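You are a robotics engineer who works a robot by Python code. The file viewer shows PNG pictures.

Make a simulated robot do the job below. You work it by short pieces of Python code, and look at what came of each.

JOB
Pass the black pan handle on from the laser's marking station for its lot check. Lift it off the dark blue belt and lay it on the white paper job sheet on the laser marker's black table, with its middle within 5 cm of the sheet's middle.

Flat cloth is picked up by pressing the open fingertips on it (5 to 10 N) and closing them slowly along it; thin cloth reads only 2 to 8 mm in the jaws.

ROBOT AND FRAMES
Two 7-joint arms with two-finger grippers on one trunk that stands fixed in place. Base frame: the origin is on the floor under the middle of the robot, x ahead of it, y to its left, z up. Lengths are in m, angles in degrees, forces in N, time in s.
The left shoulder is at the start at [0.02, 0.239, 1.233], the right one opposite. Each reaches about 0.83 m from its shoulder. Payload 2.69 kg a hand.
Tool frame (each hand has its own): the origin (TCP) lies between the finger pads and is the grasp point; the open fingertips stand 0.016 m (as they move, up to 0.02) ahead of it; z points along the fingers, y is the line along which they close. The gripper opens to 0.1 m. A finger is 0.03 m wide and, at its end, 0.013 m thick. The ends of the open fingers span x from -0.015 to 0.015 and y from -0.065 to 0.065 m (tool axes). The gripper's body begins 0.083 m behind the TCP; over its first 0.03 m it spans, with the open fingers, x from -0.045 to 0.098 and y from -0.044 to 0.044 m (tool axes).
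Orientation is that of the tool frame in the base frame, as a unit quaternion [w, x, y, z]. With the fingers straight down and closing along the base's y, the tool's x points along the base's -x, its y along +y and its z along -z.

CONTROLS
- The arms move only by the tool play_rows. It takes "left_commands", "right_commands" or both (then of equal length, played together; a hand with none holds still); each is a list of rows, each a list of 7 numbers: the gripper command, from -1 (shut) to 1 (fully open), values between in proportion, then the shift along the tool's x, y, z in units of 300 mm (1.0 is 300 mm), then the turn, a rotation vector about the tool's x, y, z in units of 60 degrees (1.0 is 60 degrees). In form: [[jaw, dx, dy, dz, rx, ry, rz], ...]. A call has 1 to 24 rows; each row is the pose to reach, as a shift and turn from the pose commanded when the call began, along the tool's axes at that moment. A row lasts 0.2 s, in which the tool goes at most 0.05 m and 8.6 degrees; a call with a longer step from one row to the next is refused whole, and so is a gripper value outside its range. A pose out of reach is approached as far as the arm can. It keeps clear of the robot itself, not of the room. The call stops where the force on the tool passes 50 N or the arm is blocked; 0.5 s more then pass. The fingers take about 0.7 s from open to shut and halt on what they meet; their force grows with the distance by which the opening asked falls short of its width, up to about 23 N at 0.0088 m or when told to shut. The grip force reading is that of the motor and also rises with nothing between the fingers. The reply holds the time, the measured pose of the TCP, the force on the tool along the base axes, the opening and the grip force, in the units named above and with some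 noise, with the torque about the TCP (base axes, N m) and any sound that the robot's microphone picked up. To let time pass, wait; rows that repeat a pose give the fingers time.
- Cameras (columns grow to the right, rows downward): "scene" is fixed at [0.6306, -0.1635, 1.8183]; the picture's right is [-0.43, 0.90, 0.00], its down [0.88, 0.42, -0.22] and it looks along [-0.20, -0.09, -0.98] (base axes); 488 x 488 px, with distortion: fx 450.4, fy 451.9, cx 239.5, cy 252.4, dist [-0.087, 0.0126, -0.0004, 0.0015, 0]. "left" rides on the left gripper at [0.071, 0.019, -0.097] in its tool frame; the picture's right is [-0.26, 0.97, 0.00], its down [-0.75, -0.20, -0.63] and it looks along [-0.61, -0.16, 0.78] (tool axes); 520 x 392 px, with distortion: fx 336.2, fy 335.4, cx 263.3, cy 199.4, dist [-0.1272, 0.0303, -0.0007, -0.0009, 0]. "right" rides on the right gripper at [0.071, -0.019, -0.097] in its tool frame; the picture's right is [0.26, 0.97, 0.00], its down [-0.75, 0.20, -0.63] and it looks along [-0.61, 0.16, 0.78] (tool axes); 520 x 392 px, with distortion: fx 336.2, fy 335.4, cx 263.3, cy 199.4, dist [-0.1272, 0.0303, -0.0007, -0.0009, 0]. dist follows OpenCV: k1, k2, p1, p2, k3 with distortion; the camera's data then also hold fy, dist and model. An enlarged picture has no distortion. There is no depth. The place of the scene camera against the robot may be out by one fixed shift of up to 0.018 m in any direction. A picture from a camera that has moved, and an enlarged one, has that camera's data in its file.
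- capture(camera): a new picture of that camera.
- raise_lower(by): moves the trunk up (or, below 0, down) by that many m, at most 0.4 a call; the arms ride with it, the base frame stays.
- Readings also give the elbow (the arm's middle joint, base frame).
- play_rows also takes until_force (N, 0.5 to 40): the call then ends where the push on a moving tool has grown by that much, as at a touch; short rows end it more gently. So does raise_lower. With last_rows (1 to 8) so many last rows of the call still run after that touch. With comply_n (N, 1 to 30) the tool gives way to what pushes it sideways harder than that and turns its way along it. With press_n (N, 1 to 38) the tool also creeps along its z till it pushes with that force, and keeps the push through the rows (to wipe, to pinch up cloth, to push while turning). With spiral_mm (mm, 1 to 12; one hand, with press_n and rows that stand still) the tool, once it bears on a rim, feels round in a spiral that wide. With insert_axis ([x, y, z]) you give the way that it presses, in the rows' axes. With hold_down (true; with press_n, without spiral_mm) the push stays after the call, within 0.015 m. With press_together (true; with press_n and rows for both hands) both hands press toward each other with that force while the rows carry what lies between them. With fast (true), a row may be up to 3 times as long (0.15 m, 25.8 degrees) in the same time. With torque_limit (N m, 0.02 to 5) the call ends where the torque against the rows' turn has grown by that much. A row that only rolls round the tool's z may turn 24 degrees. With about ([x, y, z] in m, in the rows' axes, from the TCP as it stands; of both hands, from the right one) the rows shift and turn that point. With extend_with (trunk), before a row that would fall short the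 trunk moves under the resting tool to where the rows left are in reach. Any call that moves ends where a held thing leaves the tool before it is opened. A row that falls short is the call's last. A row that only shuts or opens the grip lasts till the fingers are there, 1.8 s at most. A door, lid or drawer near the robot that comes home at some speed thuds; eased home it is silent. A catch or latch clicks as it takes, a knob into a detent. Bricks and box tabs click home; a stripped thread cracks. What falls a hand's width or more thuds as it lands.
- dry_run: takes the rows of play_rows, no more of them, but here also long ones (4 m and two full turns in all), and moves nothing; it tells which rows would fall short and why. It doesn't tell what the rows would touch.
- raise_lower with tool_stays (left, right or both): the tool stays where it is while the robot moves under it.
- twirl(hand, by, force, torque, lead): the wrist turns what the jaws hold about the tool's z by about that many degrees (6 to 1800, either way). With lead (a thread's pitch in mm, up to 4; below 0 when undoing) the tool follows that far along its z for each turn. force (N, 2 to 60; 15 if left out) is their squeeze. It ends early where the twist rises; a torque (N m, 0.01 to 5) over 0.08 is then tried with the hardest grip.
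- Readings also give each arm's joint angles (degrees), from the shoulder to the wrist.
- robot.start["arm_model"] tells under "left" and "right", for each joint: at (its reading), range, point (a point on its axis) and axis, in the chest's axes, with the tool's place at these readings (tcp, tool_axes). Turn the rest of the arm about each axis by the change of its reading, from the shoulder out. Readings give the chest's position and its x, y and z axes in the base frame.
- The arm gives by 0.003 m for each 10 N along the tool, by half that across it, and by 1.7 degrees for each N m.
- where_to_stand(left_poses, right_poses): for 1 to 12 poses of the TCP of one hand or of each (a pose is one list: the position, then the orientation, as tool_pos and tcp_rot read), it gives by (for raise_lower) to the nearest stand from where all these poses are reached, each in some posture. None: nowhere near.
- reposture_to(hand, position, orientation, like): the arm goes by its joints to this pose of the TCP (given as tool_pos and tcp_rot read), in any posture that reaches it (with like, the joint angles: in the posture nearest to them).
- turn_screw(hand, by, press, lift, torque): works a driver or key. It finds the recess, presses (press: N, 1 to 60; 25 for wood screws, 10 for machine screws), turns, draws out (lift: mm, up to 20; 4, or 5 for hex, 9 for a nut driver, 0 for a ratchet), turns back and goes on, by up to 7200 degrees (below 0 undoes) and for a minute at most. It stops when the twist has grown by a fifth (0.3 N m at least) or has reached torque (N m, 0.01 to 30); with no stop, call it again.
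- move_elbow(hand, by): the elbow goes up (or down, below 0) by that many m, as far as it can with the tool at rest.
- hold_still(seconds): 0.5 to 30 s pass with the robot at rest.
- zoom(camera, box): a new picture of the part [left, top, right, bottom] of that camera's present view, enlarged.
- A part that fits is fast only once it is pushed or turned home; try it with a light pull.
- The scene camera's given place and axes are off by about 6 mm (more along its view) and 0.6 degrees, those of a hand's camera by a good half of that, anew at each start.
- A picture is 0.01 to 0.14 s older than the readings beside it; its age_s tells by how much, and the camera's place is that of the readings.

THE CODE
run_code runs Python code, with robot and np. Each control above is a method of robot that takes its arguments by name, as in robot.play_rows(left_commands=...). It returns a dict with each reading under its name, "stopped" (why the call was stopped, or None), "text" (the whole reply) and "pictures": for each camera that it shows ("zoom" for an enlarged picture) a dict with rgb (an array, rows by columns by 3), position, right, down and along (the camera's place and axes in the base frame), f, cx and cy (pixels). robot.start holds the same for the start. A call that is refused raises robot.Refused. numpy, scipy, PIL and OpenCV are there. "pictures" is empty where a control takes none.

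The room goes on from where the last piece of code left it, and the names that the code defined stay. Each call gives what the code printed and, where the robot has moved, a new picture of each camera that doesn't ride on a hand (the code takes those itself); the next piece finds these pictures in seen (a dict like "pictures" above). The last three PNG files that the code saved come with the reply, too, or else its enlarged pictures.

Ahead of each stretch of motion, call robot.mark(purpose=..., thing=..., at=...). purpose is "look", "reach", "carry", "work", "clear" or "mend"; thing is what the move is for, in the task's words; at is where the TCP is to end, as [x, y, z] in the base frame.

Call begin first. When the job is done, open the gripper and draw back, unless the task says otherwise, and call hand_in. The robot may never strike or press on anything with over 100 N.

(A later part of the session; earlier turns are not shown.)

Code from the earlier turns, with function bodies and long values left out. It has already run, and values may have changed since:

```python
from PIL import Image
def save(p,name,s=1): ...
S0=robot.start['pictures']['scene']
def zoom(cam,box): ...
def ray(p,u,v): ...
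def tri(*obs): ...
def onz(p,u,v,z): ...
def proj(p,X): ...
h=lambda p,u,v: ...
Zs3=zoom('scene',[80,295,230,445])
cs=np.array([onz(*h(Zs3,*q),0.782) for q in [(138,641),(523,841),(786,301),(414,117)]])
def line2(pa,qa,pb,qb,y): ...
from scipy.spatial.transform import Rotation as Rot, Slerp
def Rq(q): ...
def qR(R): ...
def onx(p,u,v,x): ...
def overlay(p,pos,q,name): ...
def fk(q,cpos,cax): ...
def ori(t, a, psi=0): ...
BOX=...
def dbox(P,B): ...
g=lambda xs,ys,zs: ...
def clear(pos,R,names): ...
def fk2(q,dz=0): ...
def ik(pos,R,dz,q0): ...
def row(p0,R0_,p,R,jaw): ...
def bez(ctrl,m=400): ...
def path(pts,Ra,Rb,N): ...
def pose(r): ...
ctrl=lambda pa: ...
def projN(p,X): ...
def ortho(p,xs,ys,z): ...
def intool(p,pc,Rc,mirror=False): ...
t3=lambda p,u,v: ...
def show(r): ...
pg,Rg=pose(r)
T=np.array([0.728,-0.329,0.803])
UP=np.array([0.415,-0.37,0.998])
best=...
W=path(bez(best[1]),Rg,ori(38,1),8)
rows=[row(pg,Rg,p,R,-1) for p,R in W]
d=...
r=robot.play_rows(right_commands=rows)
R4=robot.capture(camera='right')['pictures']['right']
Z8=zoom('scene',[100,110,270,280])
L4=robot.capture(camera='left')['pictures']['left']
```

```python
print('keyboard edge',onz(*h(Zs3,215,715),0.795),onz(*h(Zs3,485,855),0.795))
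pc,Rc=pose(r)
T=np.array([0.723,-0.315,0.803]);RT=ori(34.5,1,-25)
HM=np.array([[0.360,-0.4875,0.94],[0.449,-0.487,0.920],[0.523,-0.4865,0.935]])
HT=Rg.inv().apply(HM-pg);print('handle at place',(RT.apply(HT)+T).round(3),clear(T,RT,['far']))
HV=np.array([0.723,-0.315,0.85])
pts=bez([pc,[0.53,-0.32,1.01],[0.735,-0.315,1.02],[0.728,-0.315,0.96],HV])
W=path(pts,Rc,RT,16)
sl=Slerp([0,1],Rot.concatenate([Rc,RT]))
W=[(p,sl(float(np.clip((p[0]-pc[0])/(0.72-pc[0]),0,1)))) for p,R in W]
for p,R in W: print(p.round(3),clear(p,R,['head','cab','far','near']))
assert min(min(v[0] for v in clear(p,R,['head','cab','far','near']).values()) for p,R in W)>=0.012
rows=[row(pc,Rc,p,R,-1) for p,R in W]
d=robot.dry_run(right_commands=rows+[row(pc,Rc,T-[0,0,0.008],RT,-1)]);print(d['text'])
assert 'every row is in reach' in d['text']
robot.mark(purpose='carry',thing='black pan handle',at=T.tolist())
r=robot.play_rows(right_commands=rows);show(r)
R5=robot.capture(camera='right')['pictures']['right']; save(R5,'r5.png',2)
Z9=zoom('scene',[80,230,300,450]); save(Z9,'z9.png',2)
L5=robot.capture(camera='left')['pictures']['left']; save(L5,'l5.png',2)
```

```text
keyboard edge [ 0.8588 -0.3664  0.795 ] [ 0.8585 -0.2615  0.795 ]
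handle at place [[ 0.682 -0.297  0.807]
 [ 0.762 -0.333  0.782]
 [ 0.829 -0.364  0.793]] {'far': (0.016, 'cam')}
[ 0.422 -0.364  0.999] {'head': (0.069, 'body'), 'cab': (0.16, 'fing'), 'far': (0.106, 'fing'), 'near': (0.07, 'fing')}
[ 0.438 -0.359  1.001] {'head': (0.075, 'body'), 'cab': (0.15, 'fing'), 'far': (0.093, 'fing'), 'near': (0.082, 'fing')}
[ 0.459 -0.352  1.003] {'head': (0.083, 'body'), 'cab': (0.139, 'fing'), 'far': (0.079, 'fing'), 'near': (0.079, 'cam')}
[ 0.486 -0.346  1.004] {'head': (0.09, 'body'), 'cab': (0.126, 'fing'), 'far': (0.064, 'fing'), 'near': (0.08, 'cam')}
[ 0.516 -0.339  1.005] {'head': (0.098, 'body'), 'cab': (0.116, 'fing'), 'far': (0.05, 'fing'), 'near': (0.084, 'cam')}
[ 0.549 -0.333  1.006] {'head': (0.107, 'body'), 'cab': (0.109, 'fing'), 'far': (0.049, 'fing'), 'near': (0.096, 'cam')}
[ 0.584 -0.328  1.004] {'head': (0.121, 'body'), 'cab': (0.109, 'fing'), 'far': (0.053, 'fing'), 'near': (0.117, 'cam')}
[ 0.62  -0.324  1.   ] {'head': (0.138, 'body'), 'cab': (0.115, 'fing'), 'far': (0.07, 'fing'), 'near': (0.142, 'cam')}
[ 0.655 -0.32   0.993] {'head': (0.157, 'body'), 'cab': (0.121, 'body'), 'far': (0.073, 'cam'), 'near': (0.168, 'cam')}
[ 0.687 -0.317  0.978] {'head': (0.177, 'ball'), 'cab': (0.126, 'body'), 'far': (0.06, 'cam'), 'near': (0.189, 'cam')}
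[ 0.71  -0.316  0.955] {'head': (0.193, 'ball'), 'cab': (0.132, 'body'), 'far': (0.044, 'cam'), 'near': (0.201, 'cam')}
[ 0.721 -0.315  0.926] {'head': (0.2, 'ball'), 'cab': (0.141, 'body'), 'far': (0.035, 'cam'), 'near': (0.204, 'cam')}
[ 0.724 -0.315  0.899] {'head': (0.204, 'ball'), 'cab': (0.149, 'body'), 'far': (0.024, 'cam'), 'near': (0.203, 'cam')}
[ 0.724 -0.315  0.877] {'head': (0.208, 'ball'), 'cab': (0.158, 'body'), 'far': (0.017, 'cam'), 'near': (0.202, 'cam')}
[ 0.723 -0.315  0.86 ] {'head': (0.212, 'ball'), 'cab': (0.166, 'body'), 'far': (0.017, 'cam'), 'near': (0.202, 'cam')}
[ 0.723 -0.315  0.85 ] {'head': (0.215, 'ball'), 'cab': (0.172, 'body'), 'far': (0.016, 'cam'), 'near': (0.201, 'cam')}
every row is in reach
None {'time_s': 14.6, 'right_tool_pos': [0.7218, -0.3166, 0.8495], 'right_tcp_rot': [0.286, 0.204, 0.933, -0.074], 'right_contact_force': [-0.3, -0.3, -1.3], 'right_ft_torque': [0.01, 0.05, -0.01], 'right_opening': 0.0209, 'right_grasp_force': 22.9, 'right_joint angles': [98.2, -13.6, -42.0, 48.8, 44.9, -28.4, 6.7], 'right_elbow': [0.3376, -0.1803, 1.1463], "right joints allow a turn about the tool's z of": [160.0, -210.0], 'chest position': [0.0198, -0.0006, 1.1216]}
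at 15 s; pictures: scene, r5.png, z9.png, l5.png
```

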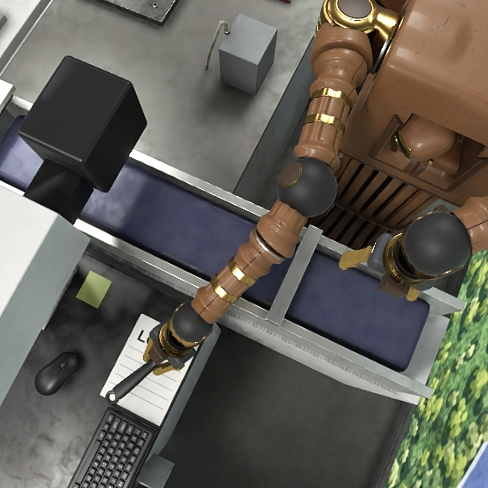

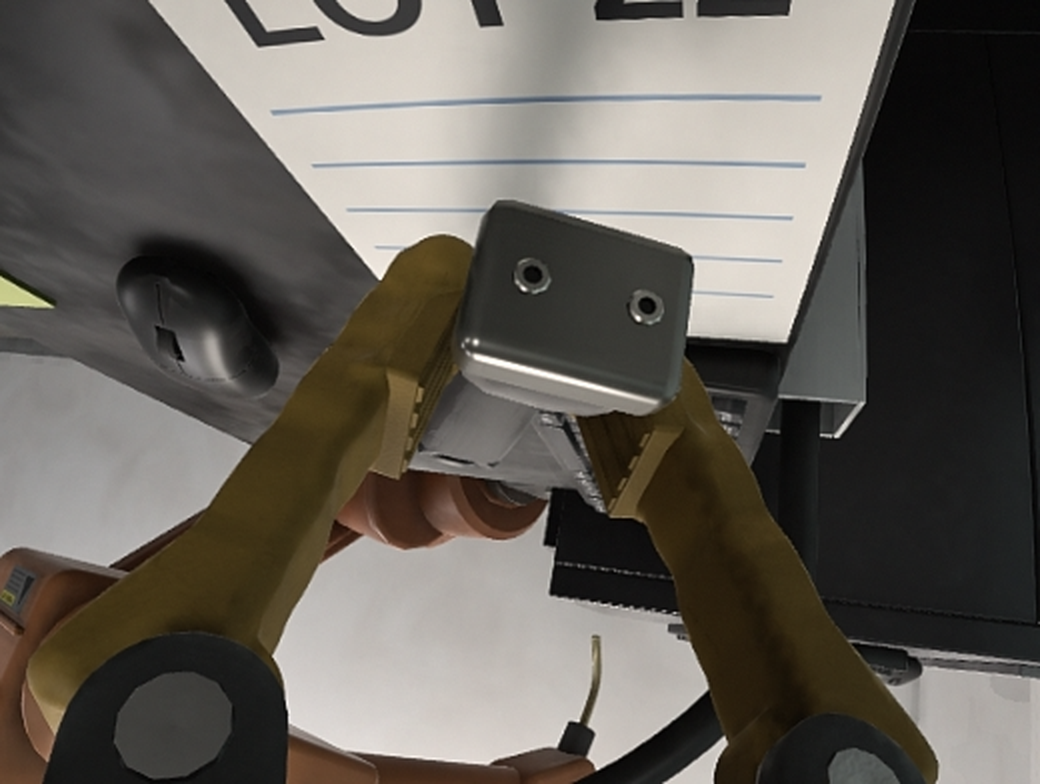

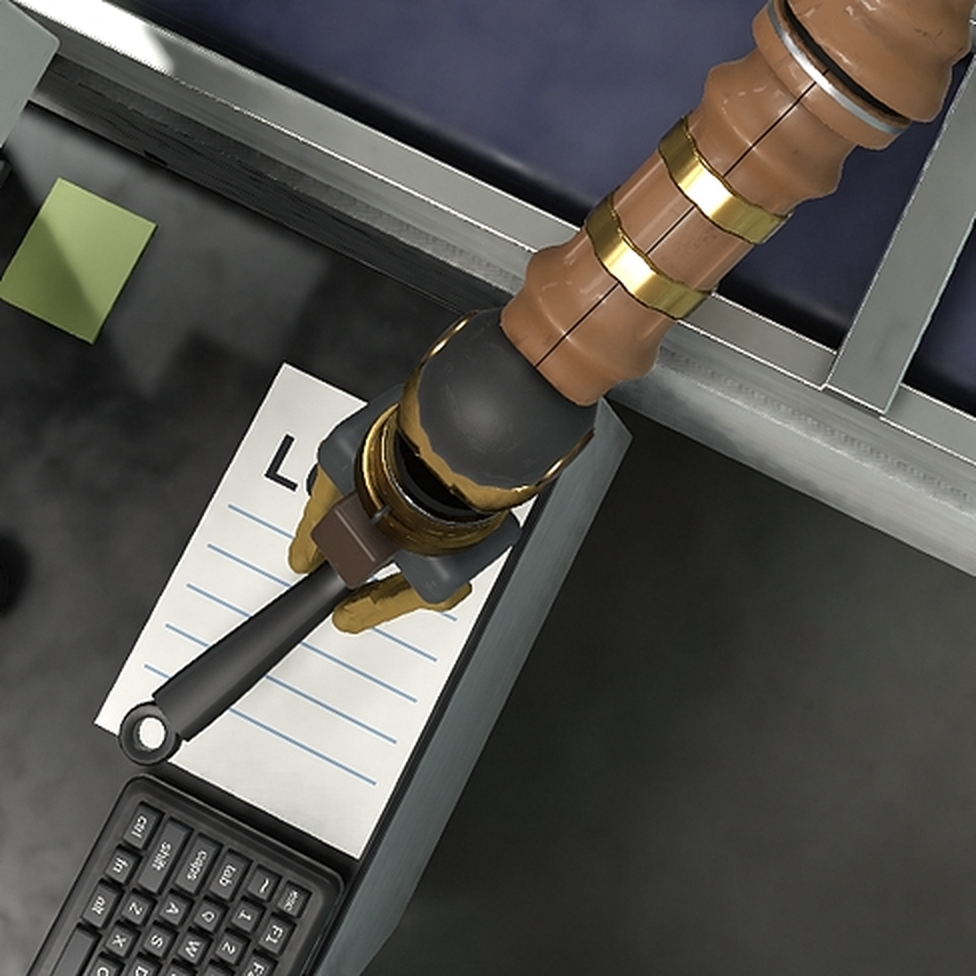

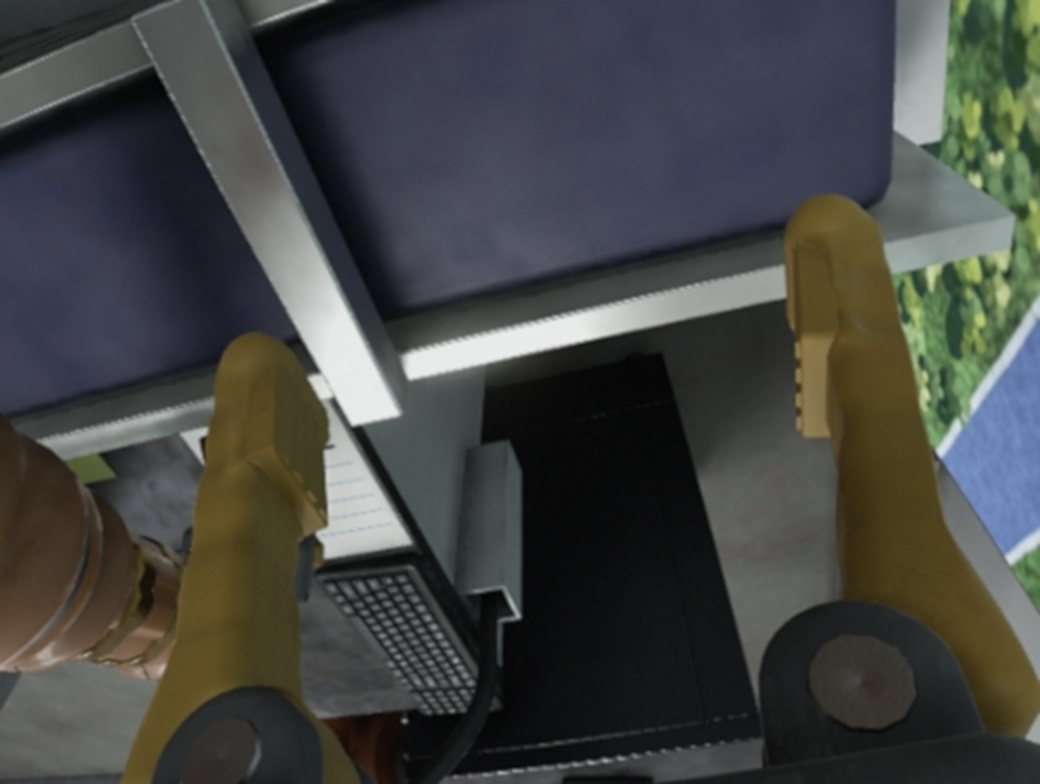

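```python
print(tri(h(Zs3,333,326),h(R5,271,113)),tri(h(Zs3,665,492),h(R5,821,98)),tri(h(Zs3,523,841),h(R5,786,343)))
for z in (0.775,0.778,0.781): print(z,onz(*h(R5,271,113),z),onz(*h(R5,821,98),z),onz(*h(R5,786,343),z))
pc,Rc=pose(r);q=np.array(r['right_joint angles'])
print('fk',fk2(q,-0.111)[0][[3,5,7]].round(3))
for z in (0.82,0.803,0.797):
    q,P,e=ik(np.array([0.722,-0.3155,z]),RT,-0.111,q)
    seg=P[5]+np.linspace(0,1,30)[:,None]*(P[3]-P[5]);print(z,q.round(),P[3].round(3),P[5].round(3),e,dbox(seg,BOX['far']).min())
print('forearm width',np.linalg.norm(onz(*h(Z9,527,270),1.05)-onz(*h(Z9,657,365),1.05)))
```

```text
(array([ 0.7274, -0.396 ,  0.7823]), [0.0003, 0.0003]) (array([ 0.7274, -0.2633,  0.7817]), [0.0009, 0.0009]) (array([ 0.852 , -0.2542,  0.7816]), [0.0011, 0.0011])
0.775 [ 0.735  -0.4039  0.775 ] [ 0.7348 -0.2629  0.775 ] [ 0.867  -0.2536  0.775 ]
0.778 [ 0.7318 -0.4008  0.778 ] [ 0.7316 -0.2634  0.778 ] [ 0.8605 -0.2543  0.778 ]
0.781 [ 0.7287 -0.3977  0.781 ] [ 0.7285 -0.264   0.781 ] [ 0.8539 -0.2551  0.781 ]
fk [[ 0.357 -0.183  1.139]
 [ 0.618 -0.265  1.019]
 [ 0.722 -0.317  0.85 ]]
0.82 [ 94. -13. -43.  45.  45. -27.   8.] [ 0.358 -0.188  1.116] [ 0.618 -0.264  0.989] 1.5136314175337838e-06 0.08067318730909398
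0.803 [ 91. -12. -44.  43.  45. -27.  10.] [ 0.358 -0.192  1.102] [ 0.618 -0.264  0.972] 1.3722010844243202e-06 0.06564684608588273
0.797 [ 90. -12. -44.  42.  45. -26.  11.] [ 0.358 -0.193  1.096] [ 0.618 -0.264  0.966] 5.763037114820933e-07 0.0603937535237293
forearm width 0.06390696362682237
at 15 s; pictures: none, as the robot has not moved
```

```python
zs=[0.842,0.834,0.826,0.819,0.813,0.809,0.8065,0.805,0.8035,0.802]
rows=[row(pc,Rc,[pc[0],pc[1]+0.001*(i+1)/len(zs),z],Rc,-1) for i,z in enumerate(zs)]
robot.mark(purpose='carry',thing='black pan handle',at=[0.722,-0.3155,0.803])
r=robot.play_rows(right_commands=rows,until_force=3);show(r)
R6=robot.capture(camera='right')['pictures']['right']; save(R6,'r6.png',2)
Z10=zoom('scene',[80,295,230,445]); save(Z10,'z10.png',2)
```

```text
None {'time_s': 17.3, 'right_tool_pos': [0.7241, -0.3154, 0.8042], 'right_tcp_rot': [0.287, 0.204, 0.933, -0.074], 'right_contact_force': [0.4, -1.0, 0.7], 'right_ft_torque': [0.0, -0.03, -0.02], 'right_opening': 0.0209, 'right_grasp_force': 22.3, 'right_joint angles': [91.3, -12.0, -43.4, 42.5, 43.5, -26.9, 10.9], 'right_elbow': [0.3405, -0.1946, 1.1064], "right joints allow a turn about the tool's z of": [160.0, -200.0], 'chest position': [0.0197, -0.0005, 1.1216]}
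at 17 s; pictures: scene, r6.png, z10.png
```

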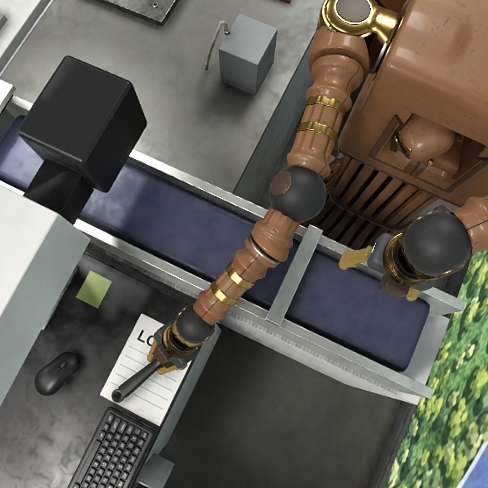

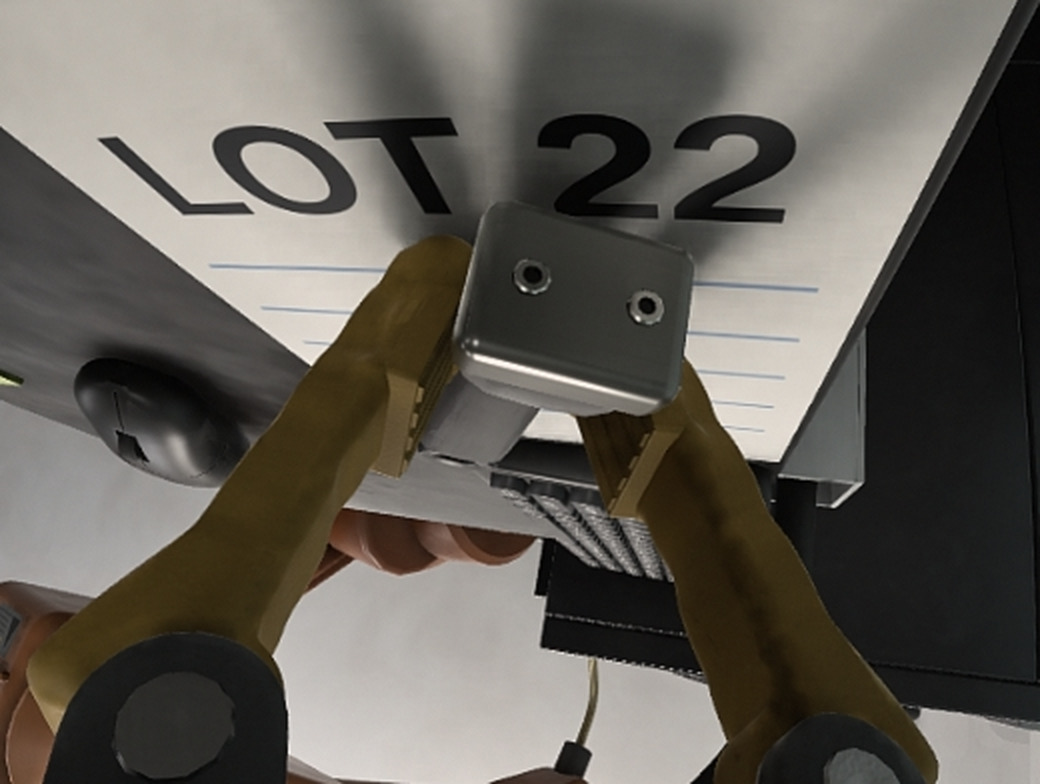

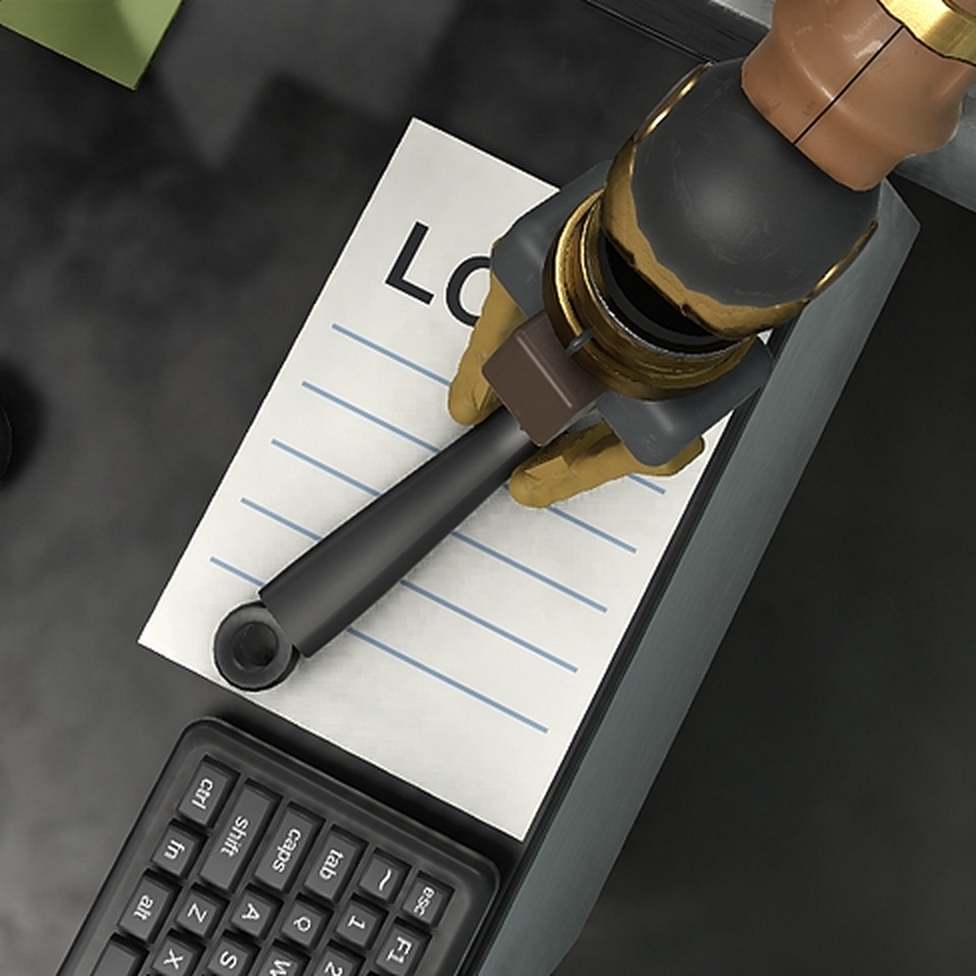

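```python
pc,Rc=pose(r)
END=np.array([0.70,-0.305,0.985])
rows=[row(pc,Rc,pc+[0,0,dz],Rc,j) for dz,j in ((0,-0.55),(0.0005,-0.3),(0.0015,0.0),(0.003,0.2))]
W=path(bez([pc+[0,0,0.003],pc+[0,0,0.08],pc+[0,0,0.15],END]),Rc,Rc,8)
print(min(clear(p,R,['far'])['far'] for p,R in W))
rows+=[row(pc,Rc,p,R,min(1,0.25+0.12*i)) for i,(p,R) in enumerate(W)]
d=robot.dry_run(right_commands=rows);print(d['text'])
assert 'every row is in reach' in d['text']
robot.mark(purpose='clear',thing='black pan handle',at=END.tolist())
r=robot.play_rows(right_commands=rows);print(r['text'])
R7=robot.capture(camera='right')['pictures']['right']; save(R7,'r7.png',2)
Z11=zoom('scene',[80,295,230,445]); save(Z11,'z11.png',2)
Z12=zoom('left',[60,180,260,330]); save(Z12,'z12.png',2)
```

```text
(0.017, 'cam')
every row is in reach
time_s: 20.6
left_tool_pos: [0.43, -0.0199, 1.121]
left_tcp_rot: [-0.001, 0.0, 1.0, 0.002]
left_contact_force: [1.5, 0.5, 0.9]
left_ft_torque: [-0.01, -0.02, -0.02]
left_opening: 0.1001
left_grasp_force: 0.0
left_joint angles: [152.4, -8.5, 39.5, 80.8, -12.5, -72.3, 42.6]
left_elbow: [0.1885, 0.1773, 1.3894]
right_tool_pos: [0.6985, -0.3045, 0.9844]
right_tcp_rot: [0.288, 0.204, 0.933, -0.073]
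right_contact_force: [0.1, -0.2, -0.2]
right_ft_torque: [0.01, 0.02, -0.01]
right_opening: 0.0982
right_grasp_force: 0.0
right_joint angles: [117.4, -19.7, -40.1, 65.0, 46.9, -34.6, -0.6]
right_elbow: [0.3028, -0.1502, 1.247]
right joints allow a turn about the tool's z of: [0.0, -220.0]
trunk travel left (down, up): [-0.349, 0.341]
chest position: [0.0197, -0.0005, 1.1219]
chest axes: [[0.9998, 0.0, -0.0174], [0.0, 1.0, 0.0], [0.0174, 0.0, 0.9998]]
at 21 s; pictures: scene, r7.png, z11.png, z12.png
```

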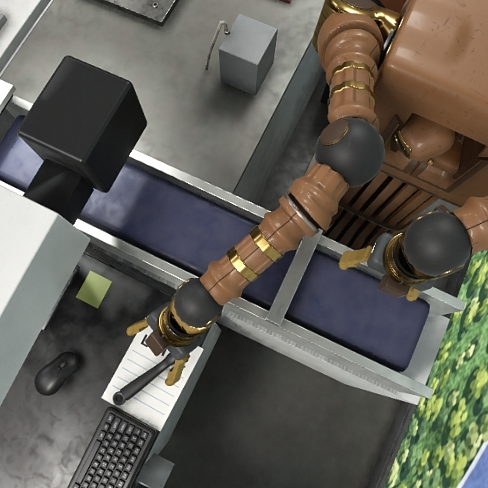

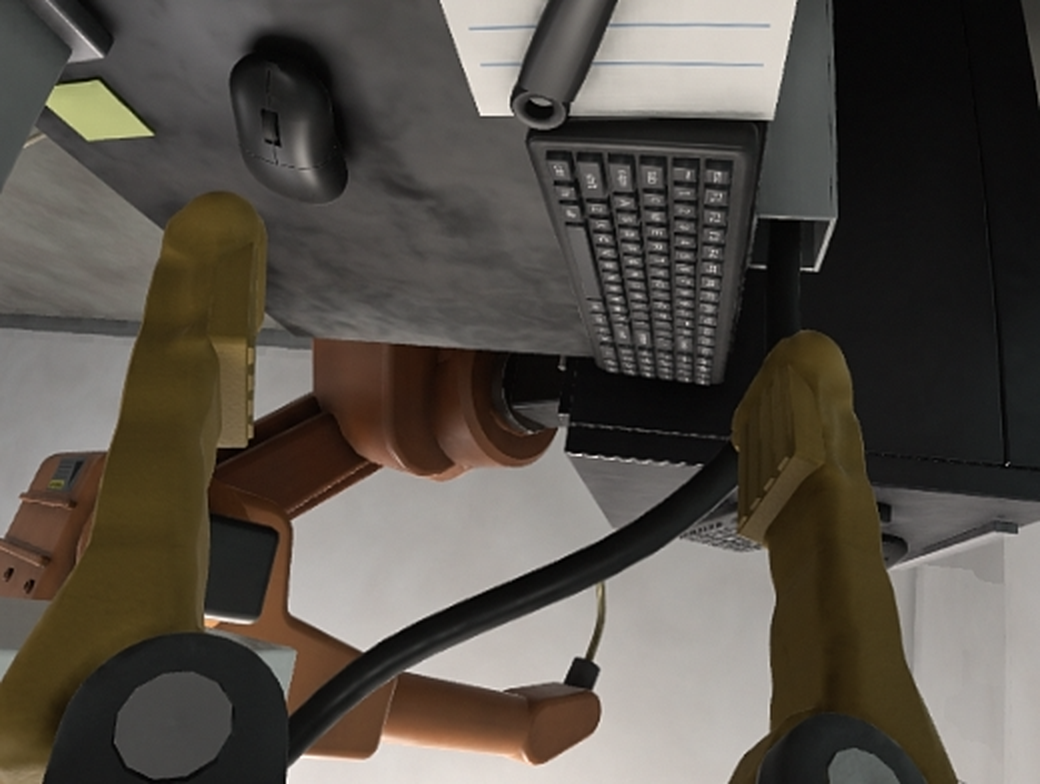

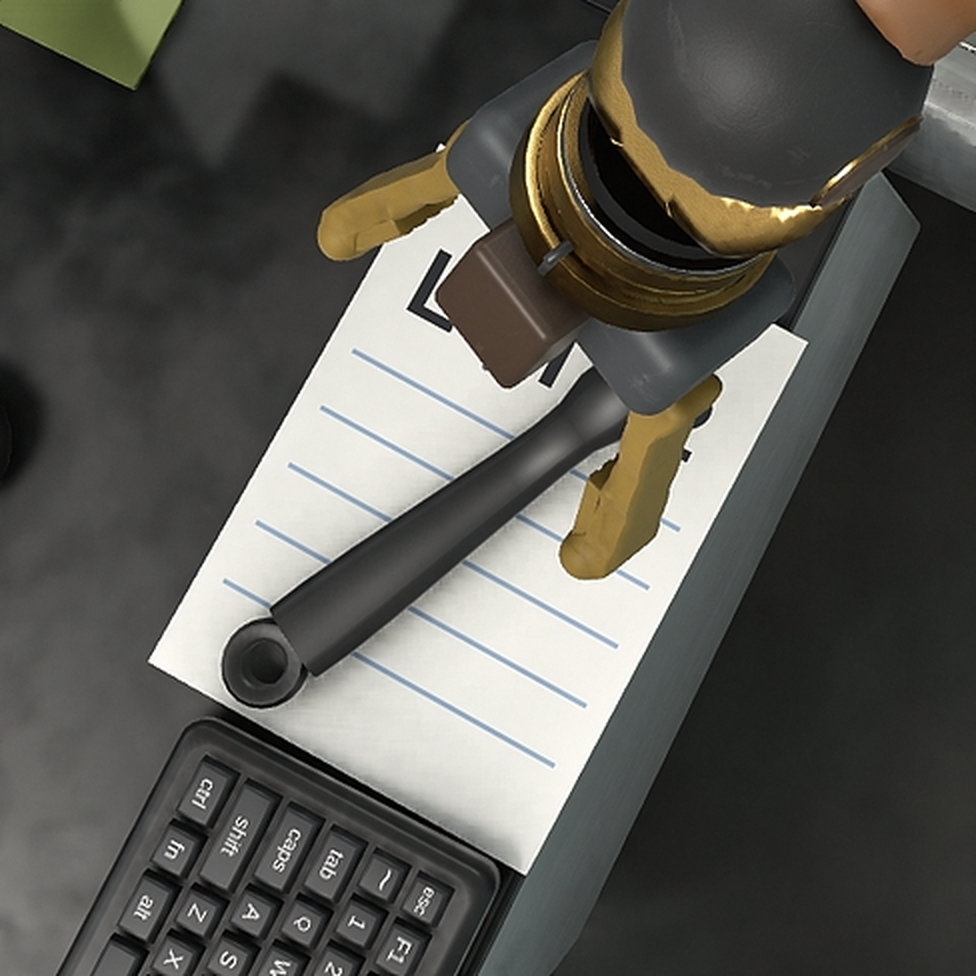

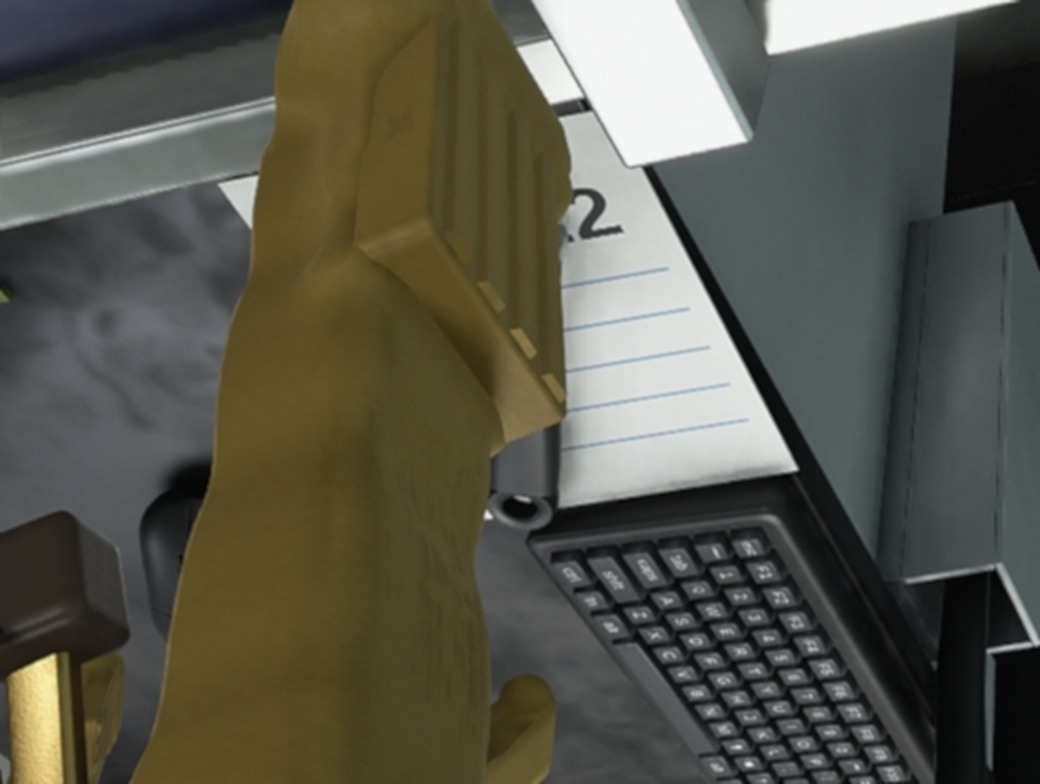

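```python
c2=np.array([onz(*h(Z11,*q),0.782) for q in [(148,661),(527,875),(808,343),(440,144)]]);print('sheet',c2.mean(0),'shift',c2.mean(0)-cs.mean(0))
e=c2[1]-c2[2];print('sheet turn',np.degrees(np.arctan2(e[1],e[0])))
ring=tri(h(Z11,263,662),h(R7,540,104));print(ring)
neck=onz(*h(Z11,560,445),0.792);u=(neck-ring[0])[:2];u/=np.linalg.norm(u)
mid=ring[0][:2]+u*0.0745;print('handle middle',mid,'dist now',np.linalg.norm(mid-c2.mean(0)[:2]),'to old middle',np.linalg.norm(mid-cs.mean(0)[:2]))
Z13=zoom('scene',[80,295,230,445]);print(np.abs(Z13['rgb'].astype(float)-Z11['rgb']).mean())
Image.fromarray(np.hstack([S0['rgb'],seen['scene']['rgb']])).resize((1464,732),Image.LANCZOS).save('cmp.png')
```

```text
sheet [ 0.7576   -0.319375  0.782   ] shift [0.006925 0.009925 0.      ]
sheet turn -1.8741560057257194
(array([ 0.8371, -0.362 ,  0.7908]), [0.0012, 0.0012])
handle middle [ 0.77182065 -0.32609935] dist now 0.015730346920825644 to old middle 0.021386508346336538
0.8333389321866882
at 21 s; pictures: cmp.png
```

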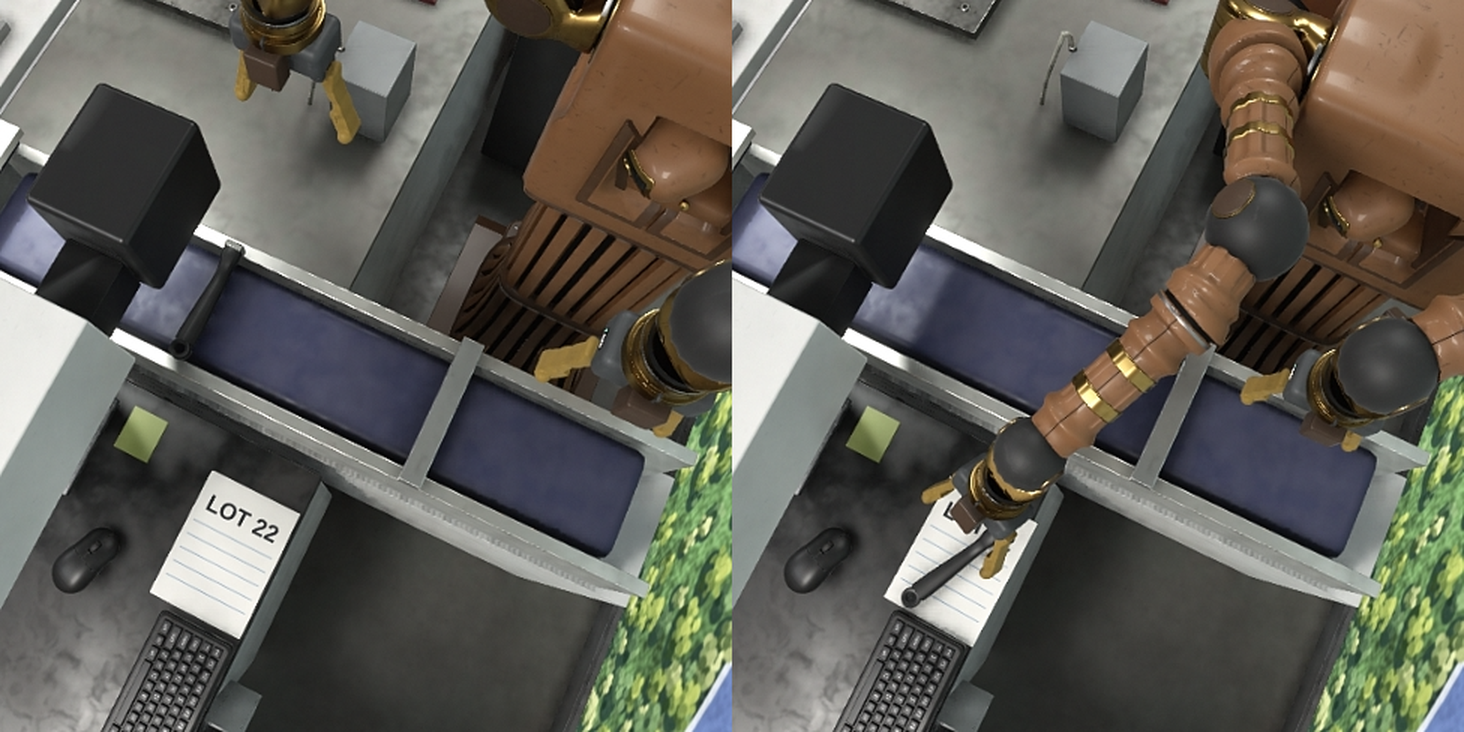

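Request:
hand_in()

```text
Handed in.
```

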